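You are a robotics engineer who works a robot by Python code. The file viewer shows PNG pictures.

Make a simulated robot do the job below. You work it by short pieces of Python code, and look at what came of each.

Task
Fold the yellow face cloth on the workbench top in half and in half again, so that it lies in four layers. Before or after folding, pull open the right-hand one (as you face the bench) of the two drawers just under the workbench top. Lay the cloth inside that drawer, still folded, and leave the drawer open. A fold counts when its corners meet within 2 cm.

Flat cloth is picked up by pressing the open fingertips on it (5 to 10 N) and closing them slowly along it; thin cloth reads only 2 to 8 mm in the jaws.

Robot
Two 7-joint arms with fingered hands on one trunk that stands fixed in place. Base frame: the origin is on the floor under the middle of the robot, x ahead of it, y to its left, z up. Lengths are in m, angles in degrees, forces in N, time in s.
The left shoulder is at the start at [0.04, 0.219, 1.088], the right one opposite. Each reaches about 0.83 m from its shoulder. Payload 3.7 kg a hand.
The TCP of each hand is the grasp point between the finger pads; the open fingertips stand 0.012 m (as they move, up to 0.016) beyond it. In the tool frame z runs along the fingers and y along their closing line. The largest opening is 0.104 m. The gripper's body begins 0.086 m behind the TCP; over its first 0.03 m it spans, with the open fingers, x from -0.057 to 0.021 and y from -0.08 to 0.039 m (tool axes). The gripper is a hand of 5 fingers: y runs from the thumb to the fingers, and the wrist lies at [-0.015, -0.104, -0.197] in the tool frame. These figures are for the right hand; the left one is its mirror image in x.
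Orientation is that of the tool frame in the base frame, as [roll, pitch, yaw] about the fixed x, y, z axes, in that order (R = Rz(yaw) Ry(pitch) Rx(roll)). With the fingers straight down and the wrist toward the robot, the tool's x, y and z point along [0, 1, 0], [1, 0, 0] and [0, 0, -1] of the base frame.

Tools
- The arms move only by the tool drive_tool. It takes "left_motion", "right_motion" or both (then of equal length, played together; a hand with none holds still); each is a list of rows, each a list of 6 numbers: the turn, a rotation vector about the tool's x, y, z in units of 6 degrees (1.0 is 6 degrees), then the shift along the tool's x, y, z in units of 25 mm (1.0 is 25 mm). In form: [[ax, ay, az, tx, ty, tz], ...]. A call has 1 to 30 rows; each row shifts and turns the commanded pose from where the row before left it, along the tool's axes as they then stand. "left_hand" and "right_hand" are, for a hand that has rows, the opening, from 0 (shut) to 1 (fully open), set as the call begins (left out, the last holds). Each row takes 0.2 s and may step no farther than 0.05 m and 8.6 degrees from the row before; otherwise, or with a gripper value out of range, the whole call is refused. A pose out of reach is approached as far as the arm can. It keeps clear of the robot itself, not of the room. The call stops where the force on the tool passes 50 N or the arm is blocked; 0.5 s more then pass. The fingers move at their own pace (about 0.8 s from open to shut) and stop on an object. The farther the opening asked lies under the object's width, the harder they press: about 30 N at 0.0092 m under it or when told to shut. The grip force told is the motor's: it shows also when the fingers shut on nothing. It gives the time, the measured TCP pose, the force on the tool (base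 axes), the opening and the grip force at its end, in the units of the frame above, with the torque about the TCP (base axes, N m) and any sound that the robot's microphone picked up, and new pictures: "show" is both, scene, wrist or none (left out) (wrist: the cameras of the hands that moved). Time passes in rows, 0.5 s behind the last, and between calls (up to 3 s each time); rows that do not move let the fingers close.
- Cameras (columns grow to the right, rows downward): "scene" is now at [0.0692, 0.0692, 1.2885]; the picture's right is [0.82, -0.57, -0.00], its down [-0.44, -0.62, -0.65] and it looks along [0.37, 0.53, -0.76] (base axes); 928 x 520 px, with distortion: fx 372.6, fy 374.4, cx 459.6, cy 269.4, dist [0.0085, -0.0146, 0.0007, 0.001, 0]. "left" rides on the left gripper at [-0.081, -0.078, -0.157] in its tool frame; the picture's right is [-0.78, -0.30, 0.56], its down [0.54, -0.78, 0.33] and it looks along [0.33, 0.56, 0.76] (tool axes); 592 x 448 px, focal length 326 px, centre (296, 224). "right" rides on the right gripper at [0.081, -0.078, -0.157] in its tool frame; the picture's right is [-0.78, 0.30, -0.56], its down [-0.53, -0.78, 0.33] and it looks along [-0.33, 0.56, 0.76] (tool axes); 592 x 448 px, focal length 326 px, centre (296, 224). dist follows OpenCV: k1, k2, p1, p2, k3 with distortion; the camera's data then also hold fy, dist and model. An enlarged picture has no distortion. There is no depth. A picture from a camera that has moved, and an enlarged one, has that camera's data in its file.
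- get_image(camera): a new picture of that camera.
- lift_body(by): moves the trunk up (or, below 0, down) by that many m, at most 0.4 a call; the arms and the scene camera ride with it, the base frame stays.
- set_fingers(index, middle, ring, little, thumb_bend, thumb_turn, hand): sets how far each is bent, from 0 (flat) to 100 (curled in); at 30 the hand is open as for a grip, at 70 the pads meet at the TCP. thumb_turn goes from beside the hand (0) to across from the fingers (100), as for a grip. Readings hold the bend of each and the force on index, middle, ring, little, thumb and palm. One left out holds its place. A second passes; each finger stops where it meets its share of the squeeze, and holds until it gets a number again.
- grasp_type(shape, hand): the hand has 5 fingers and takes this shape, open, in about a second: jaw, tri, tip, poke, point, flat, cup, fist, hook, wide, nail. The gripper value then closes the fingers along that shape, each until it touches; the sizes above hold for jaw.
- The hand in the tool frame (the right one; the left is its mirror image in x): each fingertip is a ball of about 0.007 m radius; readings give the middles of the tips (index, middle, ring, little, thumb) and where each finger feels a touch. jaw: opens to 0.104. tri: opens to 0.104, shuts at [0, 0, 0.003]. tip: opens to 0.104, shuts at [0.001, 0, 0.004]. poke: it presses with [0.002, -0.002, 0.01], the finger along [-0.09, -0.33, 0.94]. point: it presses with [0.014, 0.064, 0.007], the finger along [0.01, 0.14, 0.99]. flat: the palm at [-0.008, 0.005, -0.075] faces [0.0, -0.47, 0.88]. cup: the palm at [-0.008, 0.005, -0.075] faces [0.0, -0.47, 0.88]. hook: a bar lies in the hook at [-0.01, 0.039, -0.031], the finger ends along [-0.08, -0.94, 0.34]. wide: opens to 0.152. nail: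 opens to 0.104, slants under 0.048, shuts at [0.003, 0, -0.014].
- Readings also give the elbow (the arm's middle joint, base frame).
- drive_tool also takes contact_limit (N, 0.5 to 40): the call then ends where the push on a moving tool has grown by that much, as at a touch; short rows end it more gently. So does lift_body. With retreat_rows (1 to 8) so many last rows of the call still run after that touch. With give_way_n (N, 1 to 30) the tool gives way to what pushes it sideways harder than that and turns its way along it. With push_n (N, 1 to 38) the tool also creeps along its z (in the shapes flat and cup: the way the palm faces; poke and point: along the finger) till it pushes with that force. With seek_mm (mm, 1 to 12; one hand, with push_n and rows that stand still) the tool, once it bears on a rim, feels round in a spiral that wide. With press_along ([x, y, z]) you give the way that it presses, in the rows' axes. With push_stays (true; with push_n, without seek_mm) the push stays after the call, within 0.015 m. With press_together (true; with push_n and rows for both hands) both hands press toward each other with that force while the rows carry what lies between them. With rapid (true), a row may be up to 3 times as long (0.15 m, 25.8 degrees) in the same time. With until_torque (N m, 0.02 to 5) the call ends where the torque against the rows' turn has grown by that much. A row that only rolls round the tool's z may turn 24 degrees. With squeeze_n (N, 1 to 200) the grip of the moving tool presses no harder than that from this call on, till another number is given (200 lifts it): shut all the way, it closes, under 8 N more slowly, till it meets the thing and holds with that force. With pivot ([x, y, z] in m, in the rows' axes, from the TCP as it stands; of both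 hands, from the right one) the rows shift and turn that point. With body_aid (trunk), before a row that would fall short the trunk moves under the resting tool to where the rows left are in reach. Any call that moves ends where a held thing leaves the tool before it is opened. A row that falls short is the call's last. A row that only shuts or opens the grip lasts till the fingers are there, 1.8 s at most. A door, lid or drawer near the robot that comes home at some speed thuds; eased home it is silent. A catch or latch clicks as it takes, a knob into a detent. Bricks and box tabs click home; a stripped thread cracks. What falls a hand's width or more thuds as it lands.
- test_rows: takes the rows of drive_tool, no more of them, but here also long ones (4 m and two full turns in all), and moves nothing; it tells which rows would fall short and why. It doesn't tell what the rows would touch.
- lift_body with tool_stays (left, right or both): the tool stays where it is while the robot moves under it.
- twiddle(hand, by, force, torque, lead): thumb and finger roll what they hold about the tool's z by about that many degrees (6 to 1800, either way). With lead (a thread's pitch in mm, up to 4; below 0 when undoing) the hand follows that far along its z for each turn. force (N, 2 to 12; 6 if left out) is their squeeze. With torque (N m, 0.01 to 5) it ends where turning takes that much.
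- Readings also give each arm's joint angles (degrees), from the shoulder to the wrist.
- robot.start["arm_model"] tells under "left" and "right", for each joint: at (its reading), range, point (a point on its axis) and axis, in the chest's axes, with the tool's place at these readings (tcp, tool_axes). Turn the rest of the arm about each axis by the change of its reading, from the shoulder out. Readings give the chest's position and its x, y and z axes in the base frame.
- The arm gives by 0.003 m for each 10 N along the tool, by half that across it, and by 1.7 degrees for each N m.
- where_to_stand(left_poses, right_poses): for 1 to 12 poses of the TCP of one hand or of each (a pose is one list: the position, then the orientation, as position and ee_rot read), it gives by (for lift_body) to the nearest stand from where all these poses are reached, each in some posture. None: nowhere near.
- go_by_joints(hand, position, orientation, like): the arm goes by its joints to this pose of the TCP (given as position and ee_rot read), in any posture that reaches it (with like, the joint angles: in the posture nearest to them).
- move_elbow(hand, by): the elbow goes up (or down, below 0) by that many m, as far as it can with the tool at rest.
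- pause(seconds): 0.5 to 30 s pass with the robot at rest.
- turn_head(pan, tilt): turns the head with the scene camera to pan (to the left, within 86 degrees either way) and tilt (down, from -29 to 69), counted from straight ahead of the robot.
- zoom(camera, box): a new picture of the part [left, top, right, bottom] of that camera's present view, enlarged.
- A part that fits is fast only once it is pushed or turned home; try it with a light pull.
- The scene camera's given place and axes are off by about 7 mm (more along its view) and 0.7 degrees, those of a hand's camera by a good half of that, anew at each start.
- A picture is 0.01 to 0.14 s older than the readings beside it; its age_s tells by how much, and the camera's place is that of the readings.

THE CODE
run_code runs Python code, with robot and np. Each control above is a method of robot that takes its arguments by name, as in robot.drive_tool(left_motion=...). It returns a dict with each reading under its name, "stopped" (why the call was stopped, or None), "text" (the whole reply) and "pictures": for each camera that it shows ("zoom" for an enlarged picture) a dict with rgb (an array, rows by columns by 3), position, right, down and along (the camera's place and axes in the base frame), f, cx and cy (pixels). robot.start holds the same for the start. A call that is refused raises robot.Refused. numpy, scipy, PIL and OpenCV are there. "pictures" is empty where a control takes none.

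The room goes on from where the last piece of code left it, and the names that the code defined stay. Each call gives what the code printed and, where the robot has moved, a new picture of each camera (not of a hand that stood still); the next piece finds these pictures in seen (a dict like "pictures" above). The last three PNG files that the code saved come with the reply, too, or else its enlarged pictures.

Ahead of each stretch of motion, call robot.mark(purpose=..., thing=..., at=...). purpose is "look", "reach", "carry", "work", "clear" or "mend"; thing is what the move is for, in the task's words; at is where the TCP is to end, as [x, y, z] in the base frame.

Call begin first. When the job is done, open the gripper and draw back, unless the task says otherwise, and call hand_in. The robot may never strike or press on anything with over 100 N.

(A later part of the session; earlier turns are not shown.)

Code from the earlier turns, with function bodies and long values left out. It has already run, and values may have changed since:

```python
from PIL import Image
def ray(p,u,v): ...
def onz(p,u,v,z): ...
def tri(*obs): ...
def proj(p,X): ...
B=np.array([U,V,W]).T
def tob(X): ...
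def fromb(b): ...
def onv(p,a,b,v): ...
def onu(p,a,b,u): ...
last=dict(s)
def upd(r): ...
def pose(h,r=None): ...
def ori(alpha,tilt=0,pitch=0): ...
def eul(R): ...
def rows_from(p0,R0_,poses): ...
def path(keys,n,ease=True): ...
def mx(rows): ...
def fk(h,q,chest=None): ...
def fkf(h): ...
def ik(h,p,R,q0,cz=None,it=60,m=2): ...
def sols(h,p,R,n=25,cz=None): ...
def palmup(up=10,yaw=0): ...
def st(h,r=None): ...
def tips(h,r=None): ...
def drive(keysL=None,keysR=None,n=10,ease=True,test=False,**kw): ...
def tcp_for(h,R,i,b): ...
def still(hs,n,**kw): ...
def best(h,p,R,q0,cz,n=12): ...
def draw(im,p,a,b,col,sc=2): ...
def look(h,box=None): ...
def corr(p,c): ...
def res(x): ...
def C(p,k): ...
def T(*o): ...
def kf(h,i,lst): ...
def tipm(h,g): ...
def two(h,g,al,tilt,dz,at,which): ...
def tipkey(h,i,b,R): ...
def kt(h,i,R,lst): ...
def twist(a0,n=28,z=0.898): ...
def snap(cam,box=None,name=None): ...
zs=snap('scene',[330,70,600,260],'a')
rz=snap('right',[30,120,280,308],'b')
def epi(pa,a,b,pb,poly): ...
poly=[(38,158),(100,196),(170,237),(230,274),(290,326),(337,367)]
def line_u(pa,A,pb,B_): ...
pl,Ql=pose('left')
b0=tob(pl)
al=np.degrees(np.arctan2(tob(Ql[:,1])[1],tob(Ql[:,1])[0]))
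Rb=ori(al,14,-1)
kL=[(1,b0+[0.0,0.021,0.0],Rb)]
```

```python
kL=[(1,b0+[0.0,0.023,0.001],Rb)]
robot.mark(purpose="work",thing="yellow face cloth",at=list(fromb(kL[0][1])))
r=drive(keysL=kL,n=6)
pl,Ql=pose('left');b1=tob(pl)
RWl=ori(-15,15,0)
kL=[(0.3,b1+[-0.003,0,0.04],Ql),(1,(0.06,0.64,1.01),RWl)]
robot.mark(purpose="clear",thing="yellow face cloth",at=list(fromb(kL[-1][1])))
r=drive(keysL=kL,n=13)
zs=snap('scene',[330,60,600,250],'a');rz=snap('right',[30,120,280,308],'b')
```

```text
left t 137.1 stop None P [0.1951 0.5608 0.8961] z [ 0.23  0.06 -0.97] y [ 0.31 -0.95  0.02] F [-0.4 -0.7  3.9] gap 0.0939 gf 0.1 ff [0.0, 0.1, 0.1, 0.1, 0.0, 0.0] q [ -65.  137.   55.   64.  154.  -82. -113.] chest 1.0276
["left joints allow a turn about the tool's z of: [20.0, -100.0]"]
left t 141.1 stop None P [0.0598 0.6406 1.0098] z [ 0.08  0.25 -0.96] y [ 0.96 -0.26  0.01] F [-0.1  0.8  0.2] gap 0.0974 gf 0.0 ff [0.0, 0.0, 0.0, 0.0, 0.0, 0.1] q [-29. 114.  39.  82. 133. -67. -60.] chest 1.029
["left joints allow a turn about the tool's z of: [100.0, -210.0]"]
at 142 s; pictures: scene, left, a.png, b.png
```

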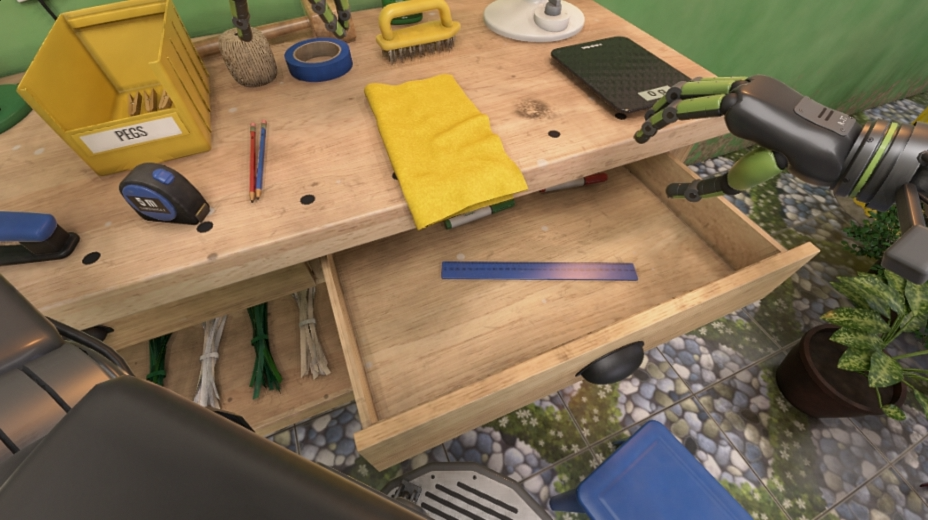

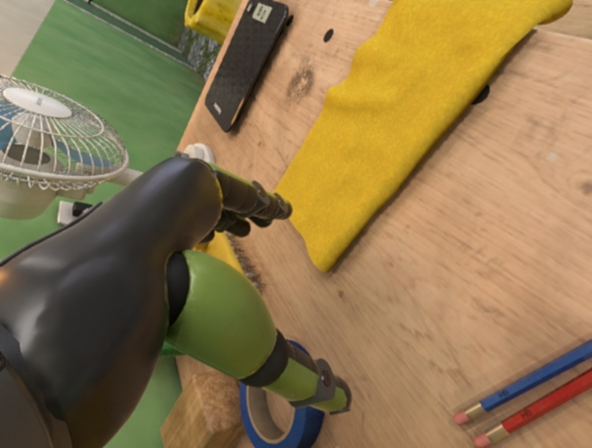

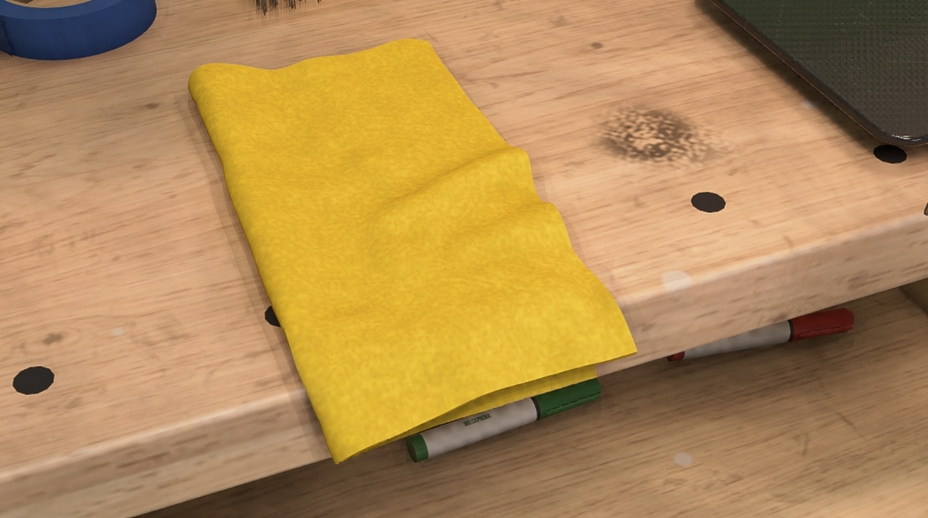

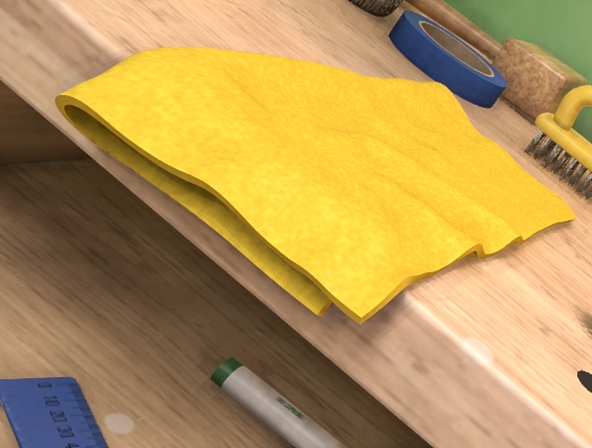

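```python
tc=T((zs,636,351),(rz,361,320));bc_=T((zs,597,377),(rz,322,314));print('top',tc,'bottom',bc_,tc[0]-bc_[0])
print('tube end',T((zs,338,463),(rz,57,99)))
polyT=[(62,96),(100,122),(160,163),(210,187),(260,232),(310,277),(361,320)];polyB=[(70,120),(110,152),(180,197),(250,257),(322,314)]
for q in ((400,433),(450,405),(490,387),(560,370)): print('T',epi(zs,*q,rz,polyT))
for q in ((420,433),(480,412),(540,393)): print('B',epi(zs,*q,rz,polyB))
LF=C(seen['left'],'l')
print('far right',T((zs,428,40),(rz,574,219)),tob(onz(zs,428,40,0.888)),'far tube',T((zs,195,70),(LF,325,270)))
print('tube side',[tob(onz(zs,*q,0.887))[:2] for q in ((190,88),(225,185),(262,275),(295,360))])
print('right side',[tob(onz(zs,*q,0.888))[:2] for q in ((465,92),(500,140),(573,250),(610,290))])
```

```text
top (array([0.2789, 0.3981, 0.8738]), [0.0007, 0.0007]) bottom (array([0.2626, 0.4033, 0.8603]), [0.0006, 0.0006]) [ 0.0163 -0.0051  0.0135]
tube end (array([0.1265, 0.3973, 0.8611]), [0.0, 0.0])
T (array([0.1578, 0.3997, 0.8658]), np.float64(0.1))
T (array([0.1852, 0.4055, 0.8679]), np.float64(0.5))
T (array([0.2074, 0.4093, 0.8678]), np.float64(0.3))
T (array([0.243 , 0.4064, 0.8684]), np.float64(0.2))
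B (array([0.1694, 0.4043, 0.8567]), np.float64(0.4))
B (array([0.2   , 0.4037, 0.8593]), np.float64(0.3))
B (array([0.2319, 0.4041, 0.8594]), np.float64(0.3))
far right (array([0.2874, 0.684 , 0.8883]), [0.0018, 0.0018]) [0.2896 0.6878 0.888 ] far tube (array([0.1401, 0.6838, 0.8981]), [0.0032, 0.0032])
tube side [array([0.1384, 0.691 ]), array([0.1309, 0.5872]), array([0.1273, 0.5064]), array([0.1235, 0.4417])]
right side [array([0.2865, 0.6225]), array([0.2845, 0.5684]), array([0.2771, 0.4639]), array([0.2794, 0.429 ])]
at 142 s; pictures: none, as the robot has not moved
```

```python
RG=ori(95,0,-50)
def thumb_at(h,g,R,b): return np.array(b)-tob(R@tipm(h,g)[1])
tg=thumb_at('right',0.6,RG,(0.281,0.388,0.850));print(tg,tg+tob(RG@tipm('right',0.6)[0]),'wrist',tg+tob(RG@np.array([-0.015,-0.104,-0.197])))
kR=[(0.65,tg+[0.02,-0.04,0.012],RG),(1,tg,RG)]
drive(keysR=kR,n=10,test=True)
robot.mark(purpose="mend",thing="yellow face cloth",at=list(fromb(tg)))
r=drive(keysR=kR,n=10,right_hand=0.6);print(tips('right'))
rz=snap('right',[170,170,410,400],'b');zs=snap('scene',[420,120,600,240],'a')
```

```text
[0.279  0.4109 0.8812] [0.271  0.4372 0.9079] wrist [0.3129 0.1953 0.9282]
every row is in reach
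right fingertips at the last pose, as now bent (base frame): [[0.498, 0.115, 0.904], [0.511, 0.104, 0.904], [0.523, 0.091, 0.907], [0.529, 0.076, 0.916], [0.475, 0.078, 0.853]]
right t 147.5 stop None P [0.2797 0.4084 0.8809] z [-0.07  0.76 -0.64] y [-0.06  0.64  0.77] F [-0.5 -0.1  0.6] gap 0.0606 gf 0.1 ff [0.0, 0.1, 0.0, 0.0, 0.1, 0.0] q [ 102.   24. -124.  116.  -32.  -46.  132.] chest 1.0271
["right joints allow a turn about the tool's z of: [130.0, -40.0]"]
[[0.2708 0.4354 0.9074]
 [0.2885 0.4378 0.907 ]
 [0.3053 0.4358 0.9107]
 [0.3205 0.4288 0.9198]
 [0.2811 0.3863 0.8493]]
at 148 s; pictures: scene, right, b.png, a.png
```

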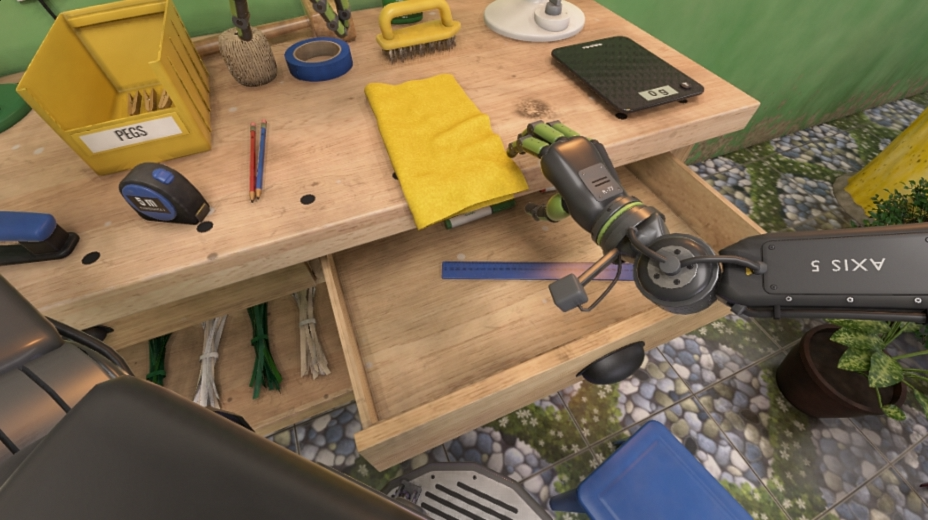

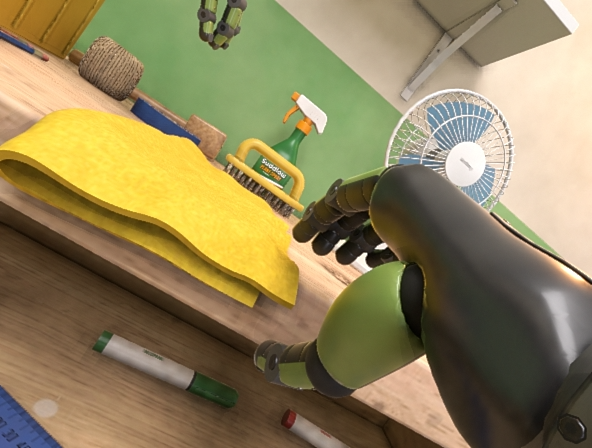

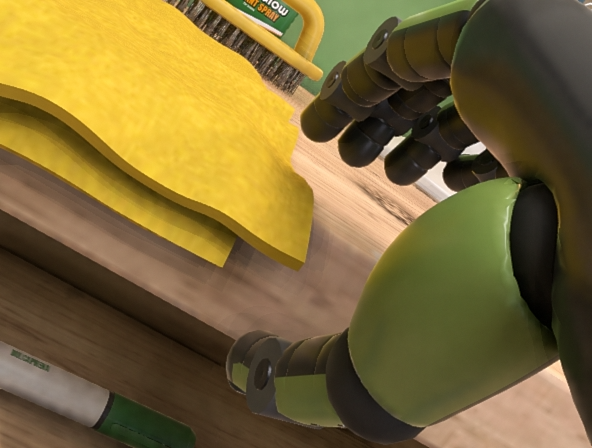

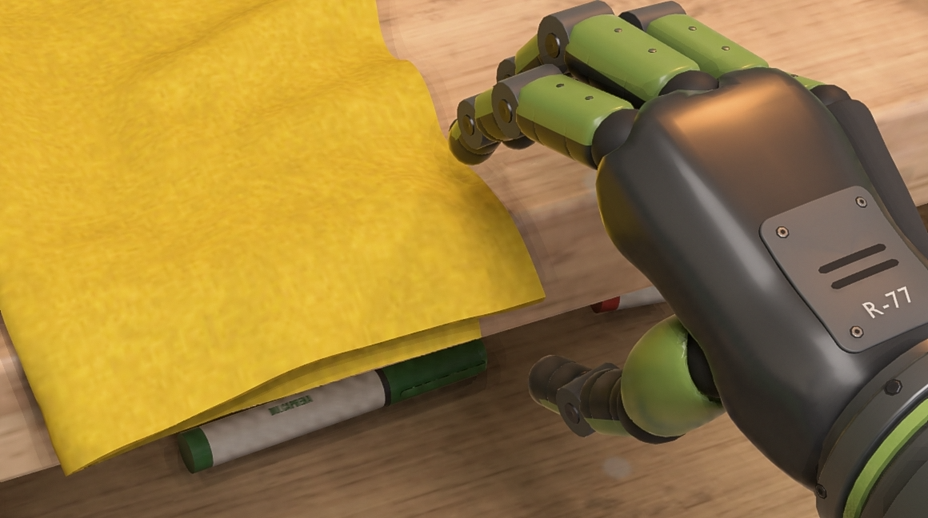

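```python
tc=T((zs,545,297),(rz,303,267));bc_=T((zs,481,338),(rz,222,266));print('top',tc,'bottom',bc_,tc[0]-bc_[0])
print('thumb seen',T((zs,553,380),(rz,255,358)),'index seen',T((zs,472,142),(rz,322,120)))
print([proj(zs,B@t).round(0) for t in tips('right')[[0,4]]],[proj(rz,B@t).round(0) for t in tips('right')[[0,4]]])
print('face',line_u(zs,(560,322),rz,(200,328)))
```

```text
top (array([0.2798, 0.4001, 0.872 ]), [0.001, 0.001]) bottom (array([0.2612, 0.4028, 0.8595]), [0.0009, 0.0009]) [ 0.0186 -0.0027  0.0125]
thumb seen (array([0.2791, 0.3873, 0.8487]), [0.0014, 0.0014]) index seen (array([0.2697, 0.4365, 0.906 ]), [0.0008, 0.0008])
[array([475., 140.]), array([556., 381.])] [array([330., 120.]), array([268., 363.])]
face [0.4278 0.8284]
at 148 s; pictures: none, as the robot has not moved
```

```python
th=lambda b:tcp_for('right',RG,4,b)
kR=[(0.4,th((0.278,0.407,0.853)),RG),(1,th((0.276,0.405,0.879)),RG)]
robot.mark(purpose="mend",thing="yellow face cloth",at=list(fromb(kR[-1][1])))
r=drive(keysR=kR,n=9,ease=False,contact_limit=4);print(tips('right'))
rz=snap('right',[170,170,410,400],'b');zs=snap('scene',[420,100,600,220],'a')
```

```text
right t 151.6 stop None P [0.2741 0.4286 0.911 ] z [-0.06  0.76 -0.64] y [-0.06  0.64  0.77] F [ 1.  -0.1 -0.6] gap 0.0606 gf 0.1 ff [0.1, 0.1, 0.0, 0.0, 0.1, 0.0] q [ 106.   22. -122.  114.  -27.  -44.  131.] chest 1.0302
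["right joints allow a turn about the tool's z of: [130.0, -30.0]"]
[[0.2652 0.4557 0.9374]
 [0.2829 0.4581 0.9371]
 [0.2997 0.456  0.9408]
 [0.3148 0.449  0.95  ]
 [0.2756 0.4066 0.8794]]
at 153 s; pictures: scene, right, b.png, a.png
```

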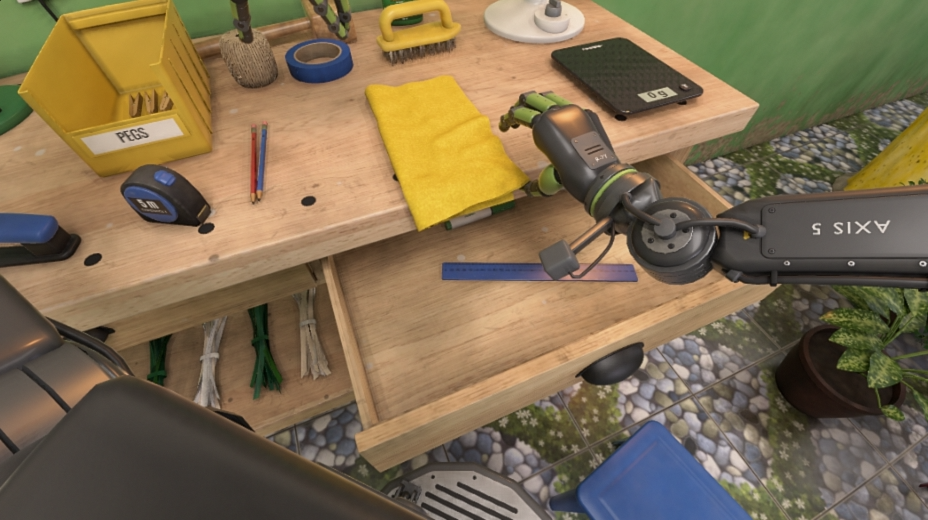

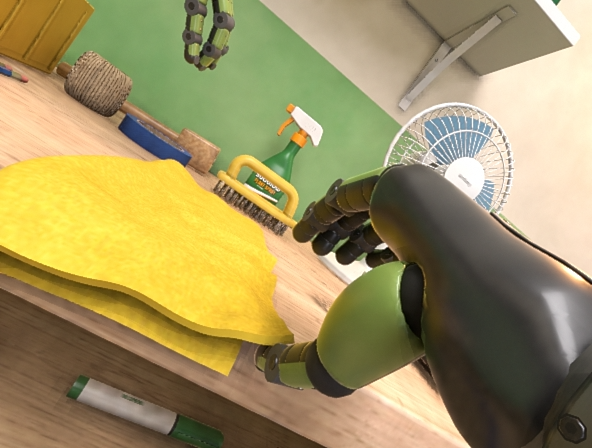

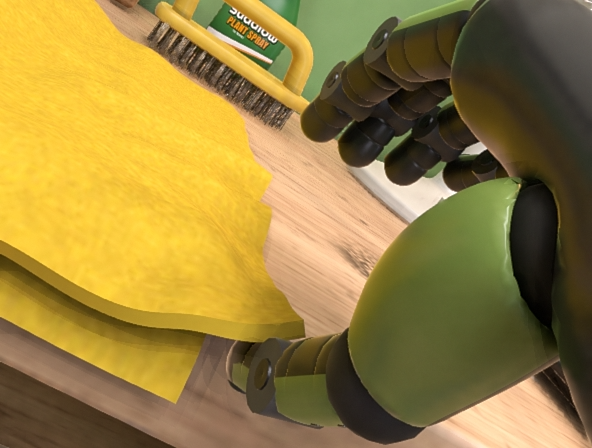

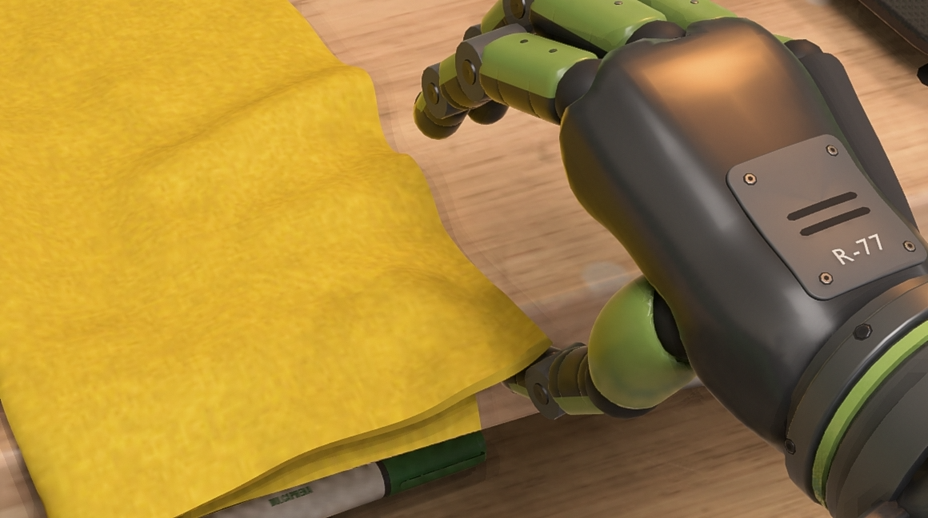

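```python
pr,Qr=pose('right');b0=tob(pr)
tg=b0+[-0.004,-0.006,-0.005]
r=drive(keysR=[(0.5,tg,RG),(1,tg,RG)],n=9,ease=False,right_hand=0.0,squeeze_n=7);print(tips('right'),last['right_fingertips'])
rz=snap('right',[170,170,410,400],'b');zs=snap('scene',[420,100,600,220],'a')
```

```text
right t 156.8 stop None P [0.2698 0.4231 0.9058] z [-0.07  0.76 -0.65] y [-0.05  0.65  0.76] F [ 0.6 -0.   0.6] gap 0.0 gf 0.0 ff [0.0, 0.0, 0.0, 0.0, 0.1, 0.0] q [ 105.   22. -122.  115.  -26.  -45.  130.] chest 1.0302
["right joints allow a turn about the tool's z of: [130.0, -30.0]"]
[[0.2636 0.4293 0.9055]
 [0.2798 0.4314 0.908 ]
 [0.2974 0.4303 0.9112]
 [0.313  0.4239 0.9198]
 [0.2704 0.4175 0.8951]] [[0.0056, 0.0041, 0.0053], [-0.0107, 0.0065, 0.0042], [-0.0282, 0.0073, 0.0002], [-0.0431, 0.0089, -0.0113], [-0.0002, -0.0118, 0.0027]]
at 158 s; pictures: scene, right, b.png, a.png
```

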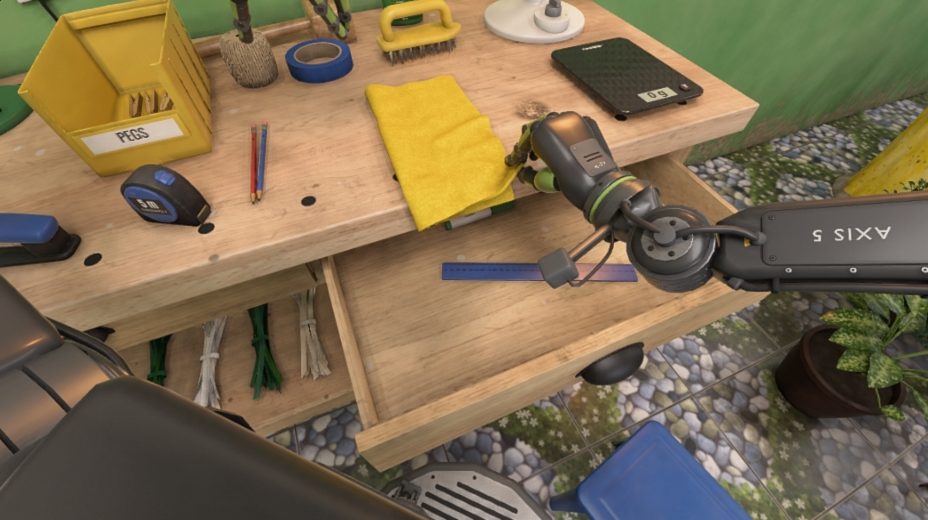

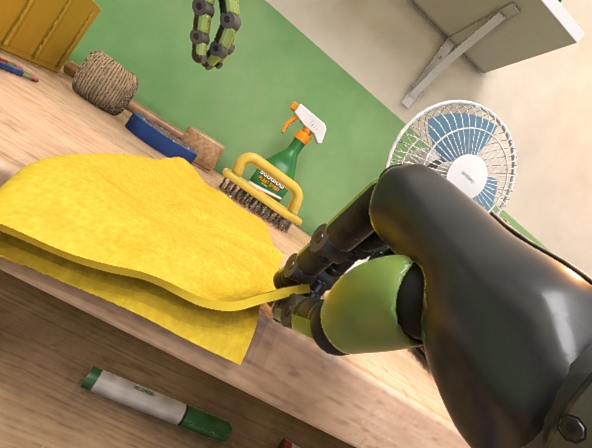

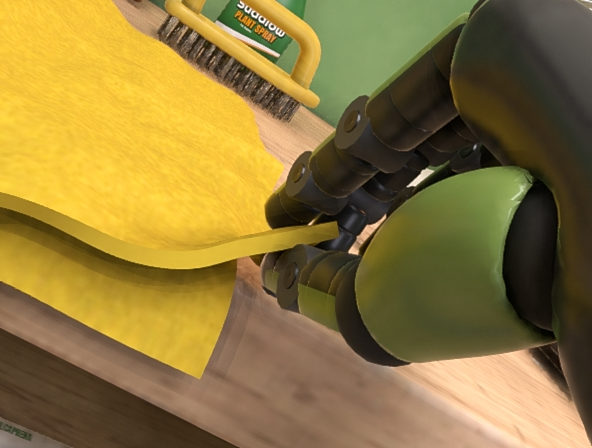

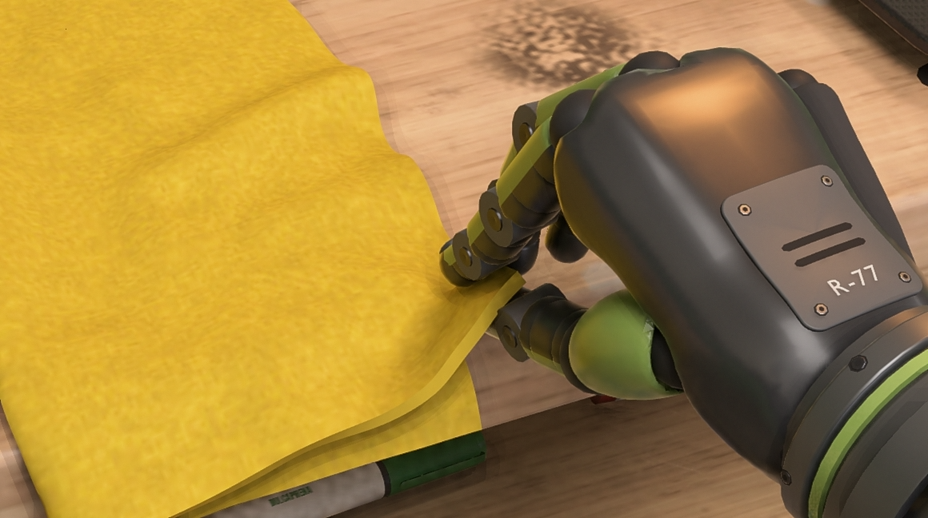

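```python
r=still(['right'],2,right_hand=0.0,squeeze_n=7);print(last['right_fingertips'])
pr,Qr=pose('right');G0=tob(pr)
RG2=ori(95,0,-42)
kR=[(0.4,G0+[-0.008,0.003,0.035],RG),(1,G0+[-0.05,0.018,0.085],RG2)]
robot.mark(purpose="mend",thing="yellow face cloth",at=list(fromb(kR[-1][1])))
r=drive(keysR=kR,n=8);print(last['right_fingertips'])
zs=snap('scene',[340,50,600,240],'a')
```

```text
right t 160.2 stop None P [0.2697 0.423  0.9059] z [-0.07  0.76 -0.65] y [-0.06  0.65  0.76] F [-0.5 -0.9  0.2] gap 0.0 gf 6.8 ff [0.0, 0.1, 0.0, 0.0, 0.1, 0.0] q [ 105.   22. -122.  115.  -26.  -45.  130.] chest 1.0302
[[0.0056, 0.0013, 0.0033], [-0.0104, -0.0001, 0.0042], [-0.028, -0.0015, 0.0002], [-0.0426, 0.0024, -0.0121], [-0.0009, -0.012, 0.0042]]
right t 162.5 stop None P [0.2213 0.4399 0.9905] z [-0.06  0.67 -0.74] y [-0.06  0.74  0.67] F [ 1.2 -0.4  0. ] gap 0.0 gf 6.9 ff [0.0, 0.0, 0.0, 0.1, 0.0, 0.0] q [ 126.   13. -120.  114.    4.  -37.  127.] chest 1.0298
["right joints allow a turn about the tool's z of: [130.0, -340.0]"]
[[0.0056, 0.0013, 0.0033], [-0.0104, -0.0001, 0.0042], [-0.028, -0.0015, 0.0002], [-0.0426, 0.0024, -0.0121], [-0.0009, -0.012, 0.0042]]
at 163 s; pictures: scene, right, a.png
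```

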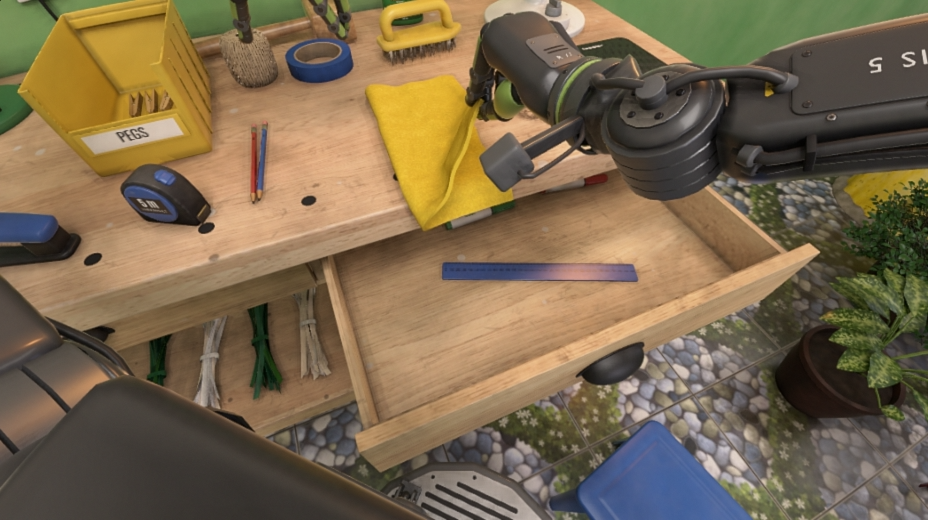

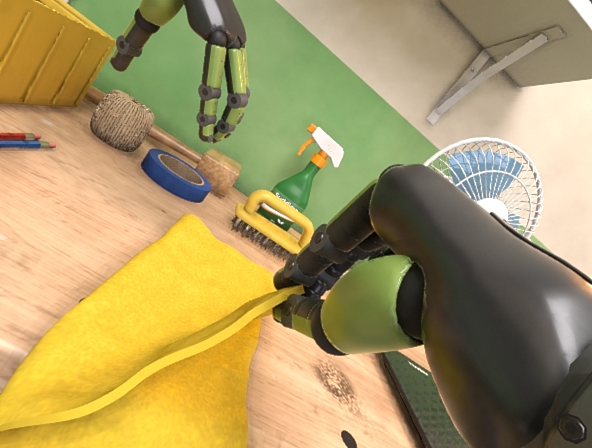

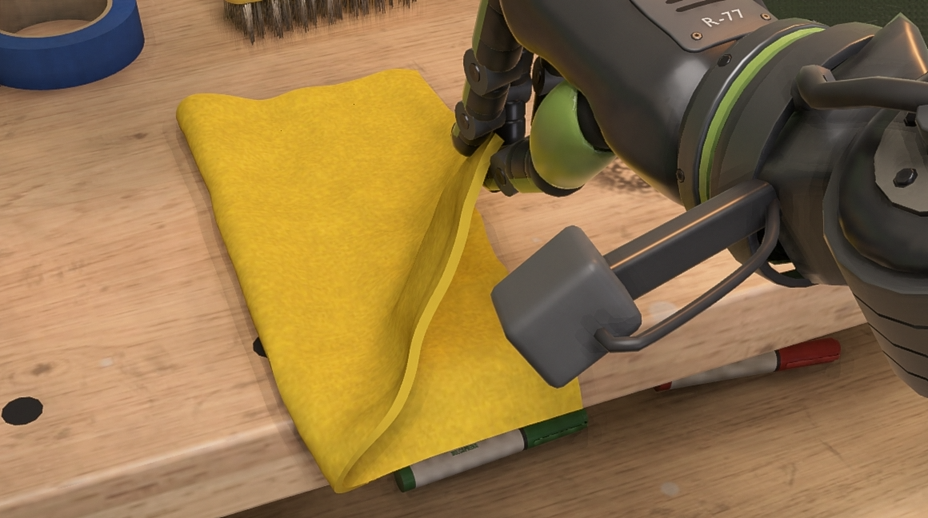

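```python
kR=[(0.35,G0+[-0.075,0.01,0.06],RG2),(0.7,G0+[-0.04,-0.004,0.018],RG),(1,G0+[-0.015,-0.007,0.002],RG)]
robot.mark(purpose="mend",thing="yellow face cloth",at=list(fromb(kR[-1][1])))
r=drive(keysR=kR,n=13);print(tips('right')[[0,4]])
zs=snap('scene',[340,50,600,240],'a');rz=snap('right',[0,130,380,415],'b')
```

```text
right t 166.5 stop None P [0.2543 0.4147 0.9071] z [-0.07  0.76 -0.64] y [-0.05  0.64  0.77] F [ 0.4  0.  -0.2] gap 0.0 gf 7.2 ff [0.0, 0.1, 0.0, 0.0, 0.1, 0.0] q [ 104.   22. -121.  118.  -24.  -48.  127.] chest 1.0306
["right joints allow a turn about the tool's z of: [130.0, -40.0]"]
[[0.2485 0.4176 0.906 ]
 [0.2556 0.4103 0.8952]]
at 168 s; pictures: scene, right, a.png, b.png
```

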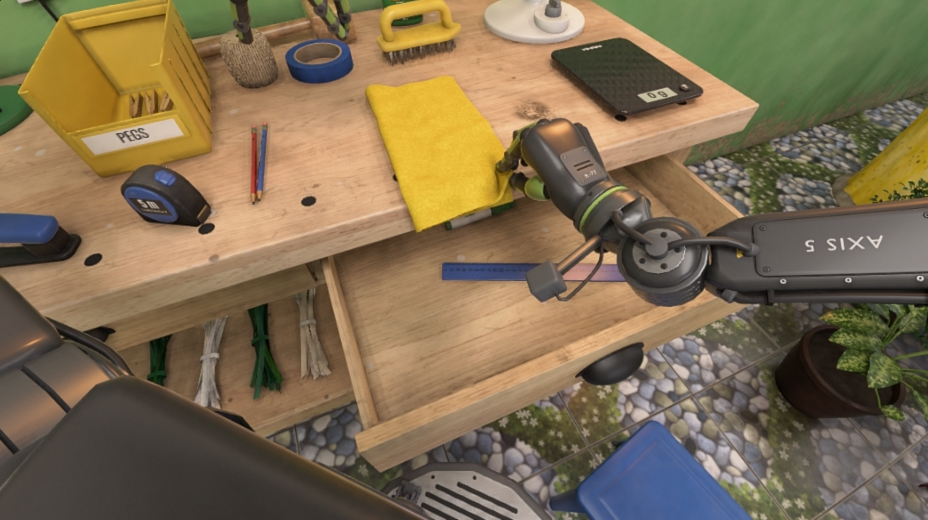

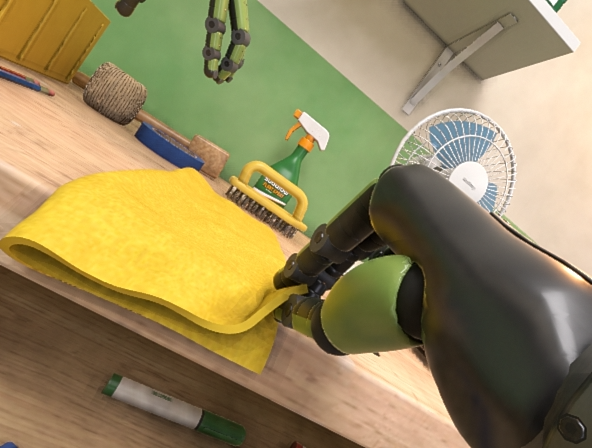

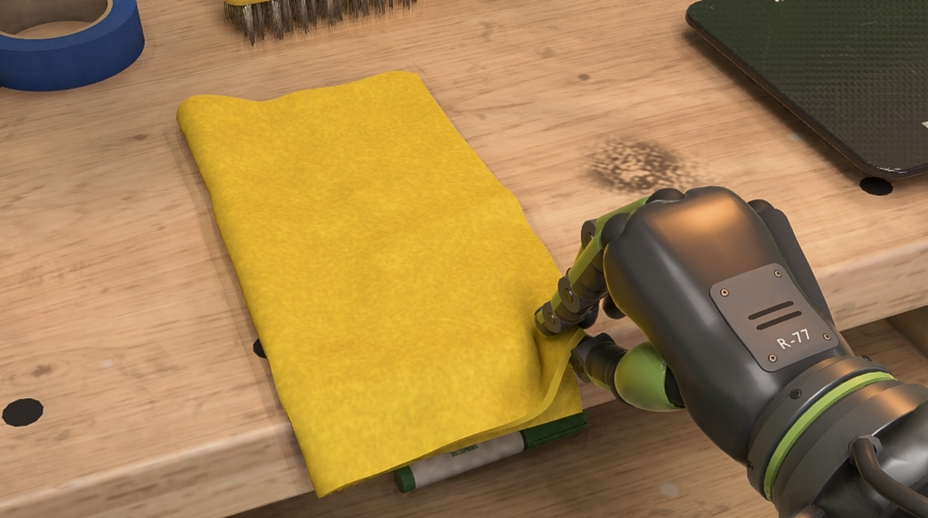

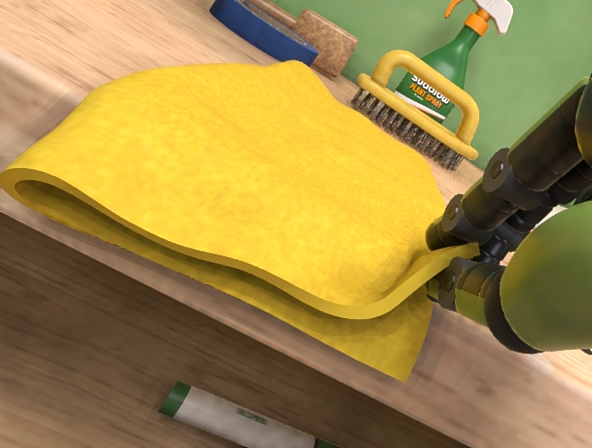

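```python
pr,Qr=pose('right');b0=tob(pr)
RG=ori(92,0,-48)
tg=thumb_at('right',0.68,RG,(0.208,0.380,0.843))
robot.mark(purpose="clear",thing="yellow face cloth",at=list(fromb(b0+[0.004,-0.04,0.0])))
r=drive(keysR=[(0.3,b0+[0,-0.002,0.003],Qr),(1,b0+[0.004,-0.045,0.0],Qr)],n=6,ease=False,right_hand=0.68)
robot.mark(purpose="reach",thing="yellow face cloth",at=list(fromb(tg)))
r=drive(keysR=[(0.6,tg+[0.006,-0.025,0.004],RG),(1,tg,RG)],n=7);print(tips('right'))
zs=snap('scene',[340,50,600,240],'a');rz=snap('right',[60,150,400,405],'b')
```

```text
right t 169.8 stop None P [0.2568 0.3707 0.9084] z [-0.07  0.76 -0.64] y [-0.05  0.64  0.77] F [ 0.1  0.5 -0.1] gap 0.0698 gf 0.0 ff [0.0, 0.0, 0.0, 0.0, 0.0, 0.0] q [ 106.   28. -124.  127.  -27.  -51.  126.] chest 1.0304
["right joints allow a turn about the tool's z of: [110.0, -40.0]"]
right t 171.8 stop None P [0.2087 0.4076 0.8764] z [-0.03  0.74 -0.67] y [-0.03  0.67  0.74] F [ 0.4  0.2 -0.5] gap 0.0698 gf 0.1 ff [0.0, 0.0, 0.1, 0.0, 0.1, 0.1] q [ 101.   14. -122.  121.  -18.  -61.  122.] chest 1.0322
["right joints allow a turn about the tool's z of: [110.0, -290.0]"]
[[0.2012 0.4401 0.9061]
 [0.2185 0.4401 0.9053]
 [0.2344 0.4367 0.908 ]
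 [0.2492 0.4292 0.9184]
 [0.2102 0.3806 0.8427]]
at 173 s; pictures: scene, right, a.png, b.png
```

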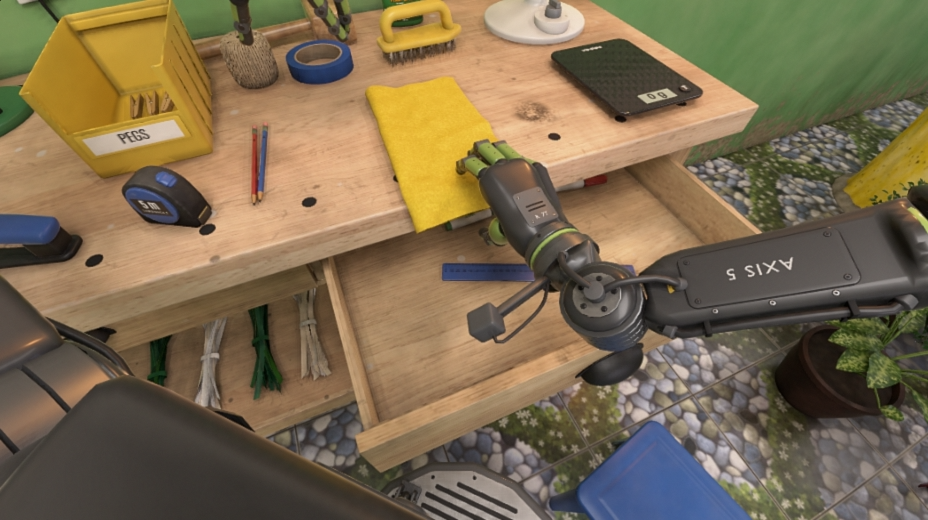

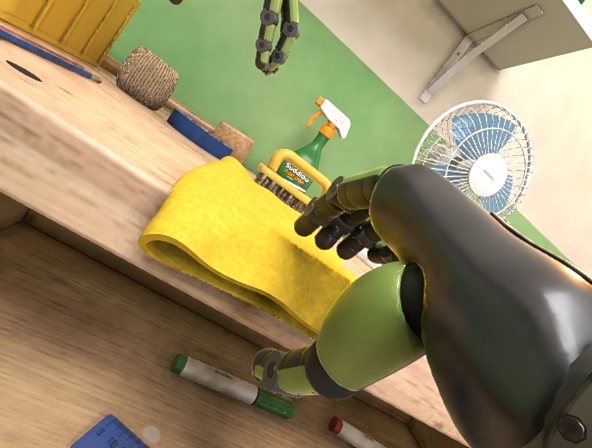

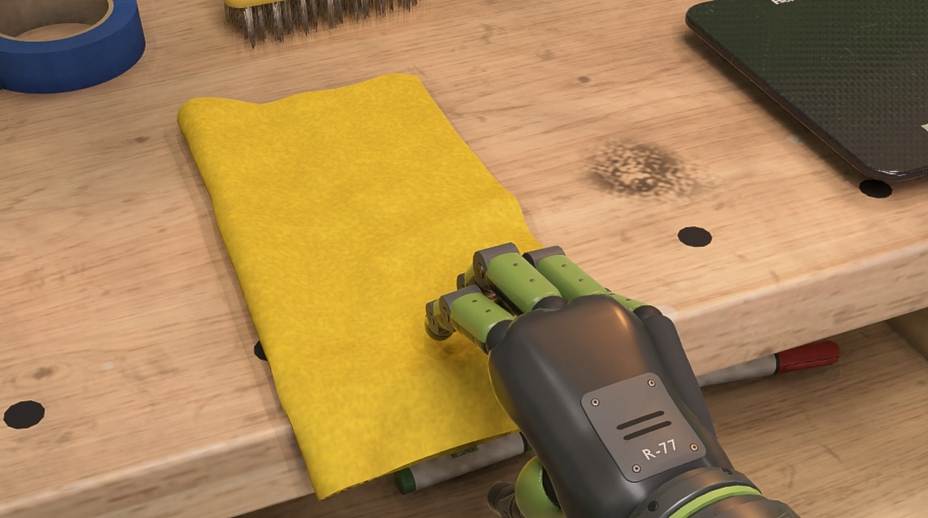

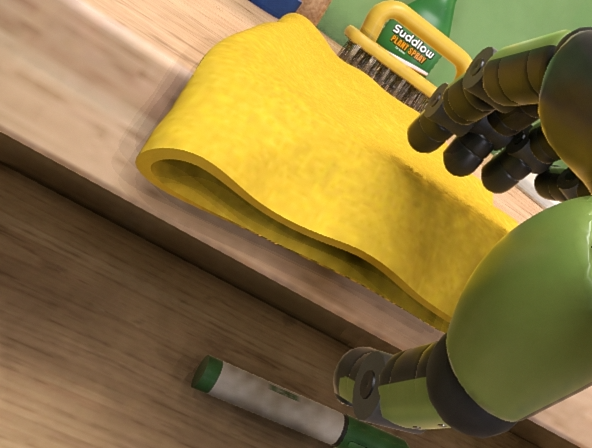

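```python
th=lambda b:tcp_for('right',RG,4,b)
kR=[(0.4,th((0.207,0.4085,0.844)),RG),(0.75,th((0.207,0.408,0.866)),RG),(1,th((0.207,0.406,0.879)),RG)]
robot.mark(purpose="reach",thing="yellow face cloth",at=list(fromb(kR[-1][1])))
r=drive(keysR=kR,n=10,ease=False,contact_limit=4);print(tips('right'))
rz=snap('right',[60,170,400,425],'b')
```

```text
right t 176.6 stop None P [0.2062 0.4323 0.9116] z [-0.02  0.75 -0.67] y [-0.02  0.67  0.75] F [ 0.6  0.4 -0.3] gap 0.0698 gf 0.2 ff [0.0, 0.0, 0.1, 0.0, 0.0, 0.0] q [ 100.   14. -113.  118.  -11.  -56.  114.] chest 1.0332
["right joints allow a turn about the tool's z of: [110.0, -260.0]"]
[[0.1993 0.4647 0.9415]
 [0.2166 0.4646 0.9405]
 [0.2325 0.4609 0.9431]
 [0.2473 0.4532 0.9534]
 [0.2072 0.4053 0.8778]]
at 177 s; pictures: scene, right, b.png
```

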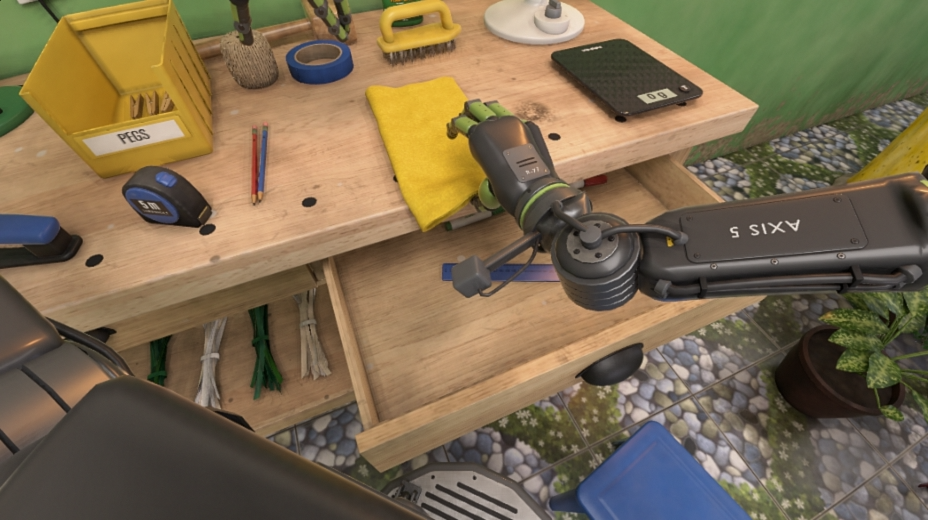

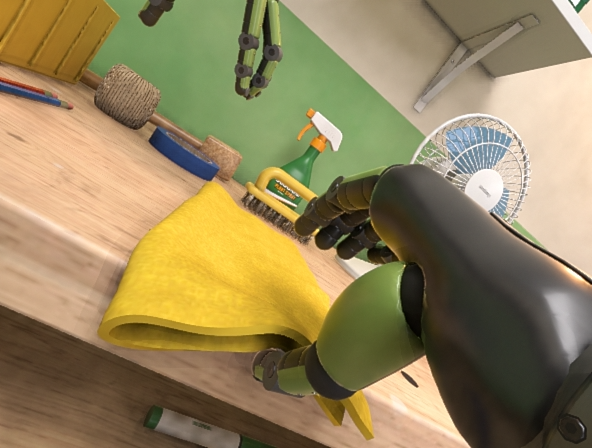

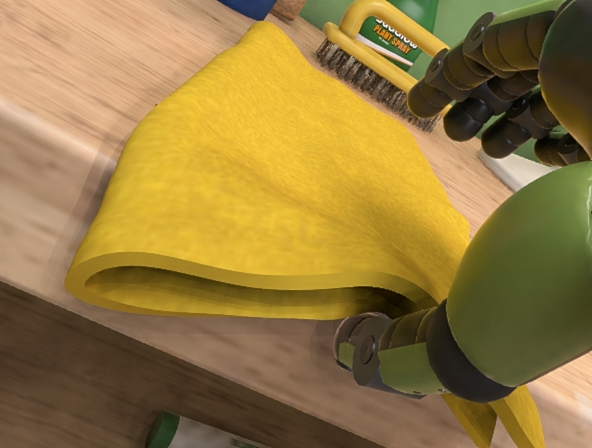

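```python
rz2=snap('right',[290,365,400,448],'b');RN=C(seen['right'],'r')
for vq in (0.39,0.395,0.40,0.405): print(vq,onv(RN,339,426,vq),onv(RN,371,439,vq))
```

```text
0.39 [0.2486 0.39   0.8745] [0.2699 0.39   0.8755]
0.395 [0.2534 0.395  0.8711] [0.2756 0.395  0.8721]
0.4 [0.2583 0.4    0.8677] [0.2814 0.4    0.8688]
0.405 [0.2632 0.405  0.8643] [0.2871 0.405  0.8654]
at 179 s; pictures: b.png
```

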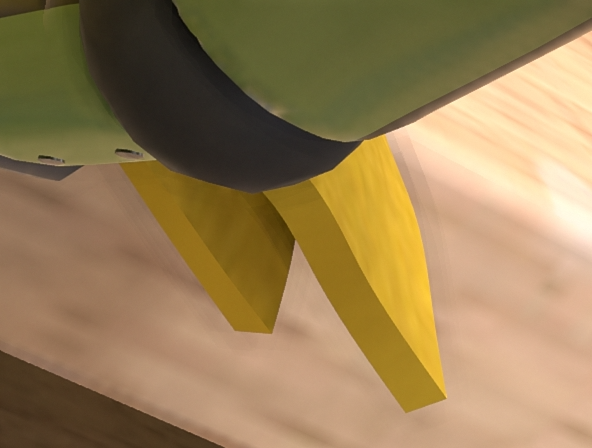

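```python
pr,Qr=pose('right');b0=tob(pr)
tg=b0+[0,-0.007,-0.004]
r=drive(keysR=[(0.4,tg,RG),(1,tg,RG)],n=9,ease=False,right_hand=0.0,squeeze_n=7.5)
r=still(['right'],2,right_hand=0.0,squeeze_n=12);print(tips('right'),last['right_fingertips'])
rz=snap('right',[100,170,420,410],'b');zs=snap('scene',[340,50,600,240],'a')
```

```text
right t 183.3 stop None P [0.2048 0.4256 0.9098] z [-0.03  0.74 -0.67] y [-0.02  0.67  0.75] F [0.6 0.8 0. ] gap 0.0135 gf 0.1 ff [0.1, 0.0, 0.0, 0.0, 0.0, 0.1] q [  99.   15. -113.  119.  -11.  -57.  114.] chest 1.0327
["right joints allow a turn about the tool's z of: [110.0, -260.0]"]
right t 184.4 stop None P [0.2048 0.4256 0.9098] z [-0.03  0.74 -0.67] y [-0.02  0.67  0.75] F [ 0.1 -0.2  0.7] gap 0.0 gf 12.3 ff [0.0, 0.0, 0.1, 0.1, 0.1, 0.1] q [  99.   15. -113.  119.  -11.  -57.  114.] chest 1.0327
[[0.1965 0.4317 0.9093]
 [0.2157 0.4312 0.9086]
 [0.2319 0.4267 0.9101]
 [0.2488 0.42   0.9188]
 [0.2043 0.4206 0.8985]] [[0.0081, 0.0039, 0.0051], [-0.011, 0.0026, 0.0047], [-0.0271, 0.0004, -0.0001], [-0.0437, 0.0021, -0.0114], [0.0007, -0.0118, 0.0038]]
at 185 s; pictures: scene, right, b.png, a.png
```

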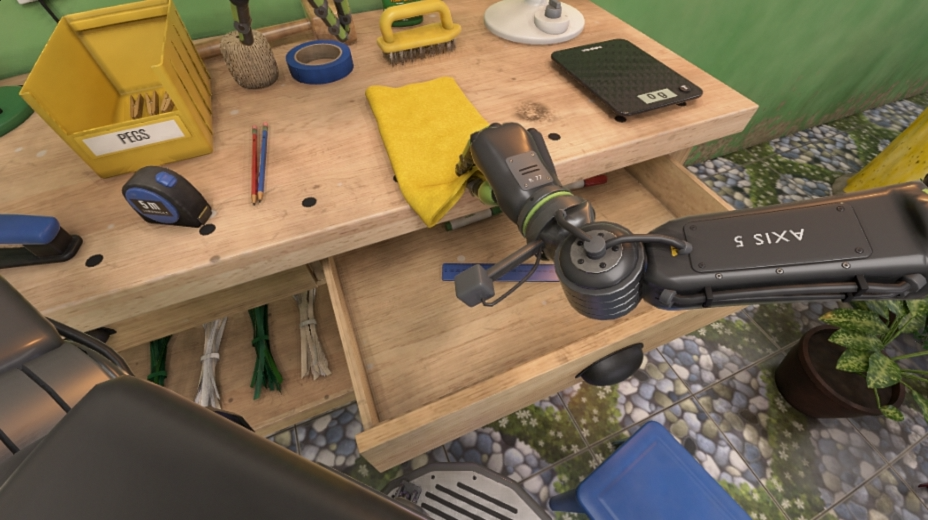

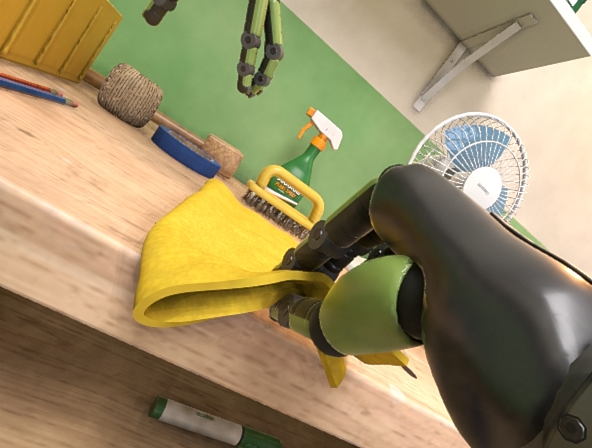

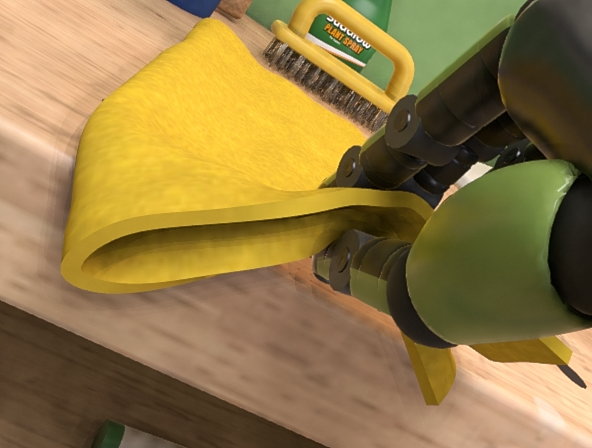

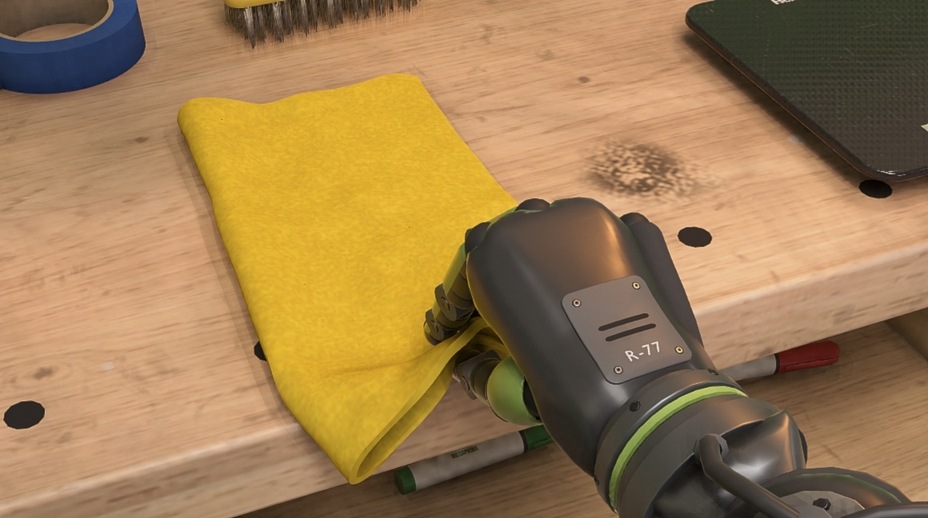

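```python
kR=[(0.3,(0.206,0.385,0.917),RG),(0.55,(0.209,0.39,0.968),ori(91,0,-40)),(0.8,(0.213,0.44,1.005),ori(90,0,-30)),(1,(0.216,0.495,1.012),ori(90,0,-22))]
drive(keysR=[(t*0.6,b,R) for t,b,R in kR]+[(0.8,(0.22,0.575,0.965),ori(90,0,-18)),(1,(0.222,0.61,0.915),ori(90,0,-18))],n=26,test=True)
```

```text
every row is in reach
right fingertips at the last pose, as now bent (base frame): [[0.587, 0.284, 0.909], [0.6, 0.269, 0.909], [0.608, 0.255, 0.913], [0.618, 0.243, 0.925], [0.581, 0.268, 0.905]]
at 188 s; pictures: scene
```

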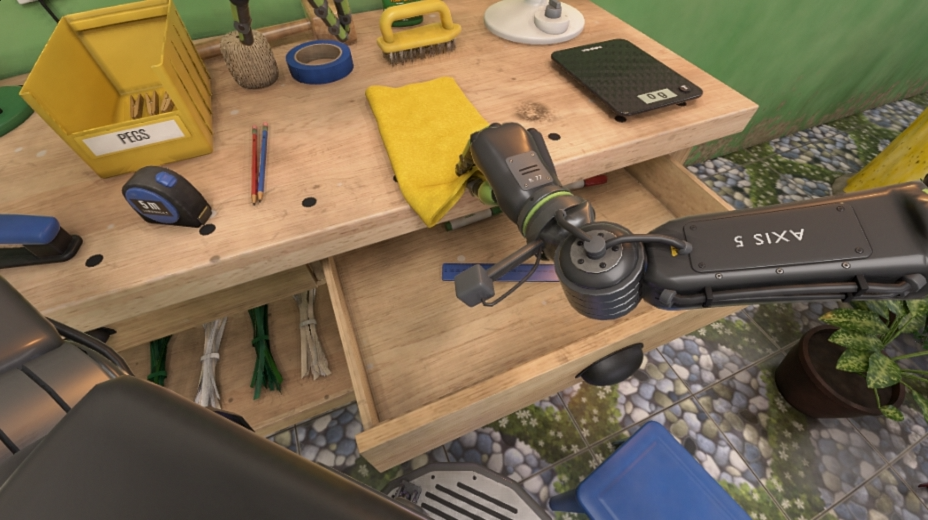

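```python
robot.mark(purpose="work",thing="yellow face cloth",at=list(fromb(kR[-1][1])))
r=drive(keysR=kR,n=16);print(last['right_fingertips'])
zs=snap('scene',[320,30,600,230],'a');lf=snap('left',None,'c')
```

```text
right t 191.6 stop None P [0.2173 0.4962 1.0116] z [ 0.    0.37 -0.93] y [0.   0.93 0.37] F [ 0.2 -0.1 -1. ] gap 0.0 gf 12.2 ff [0.0, 0.0, 0.0, 0.0, 0.0, 0.1] q [ 130.    0. -114.   87.   80.  -28.   64.] chest 1.03
["right joints allow a turn about the tool's z of: [60.0, -10.0]"]
[[0.0088, 0.0034, 0.004], [-0.0114, 0.0018, 0.0049], [-0.0271, 0.0004, -0.0001], [-0.0437, 0.0021, -0.0114], [0.0006, -0.0131, 0.0045]]
at 193 s; pictures: scene, right, a.png, c.png
```

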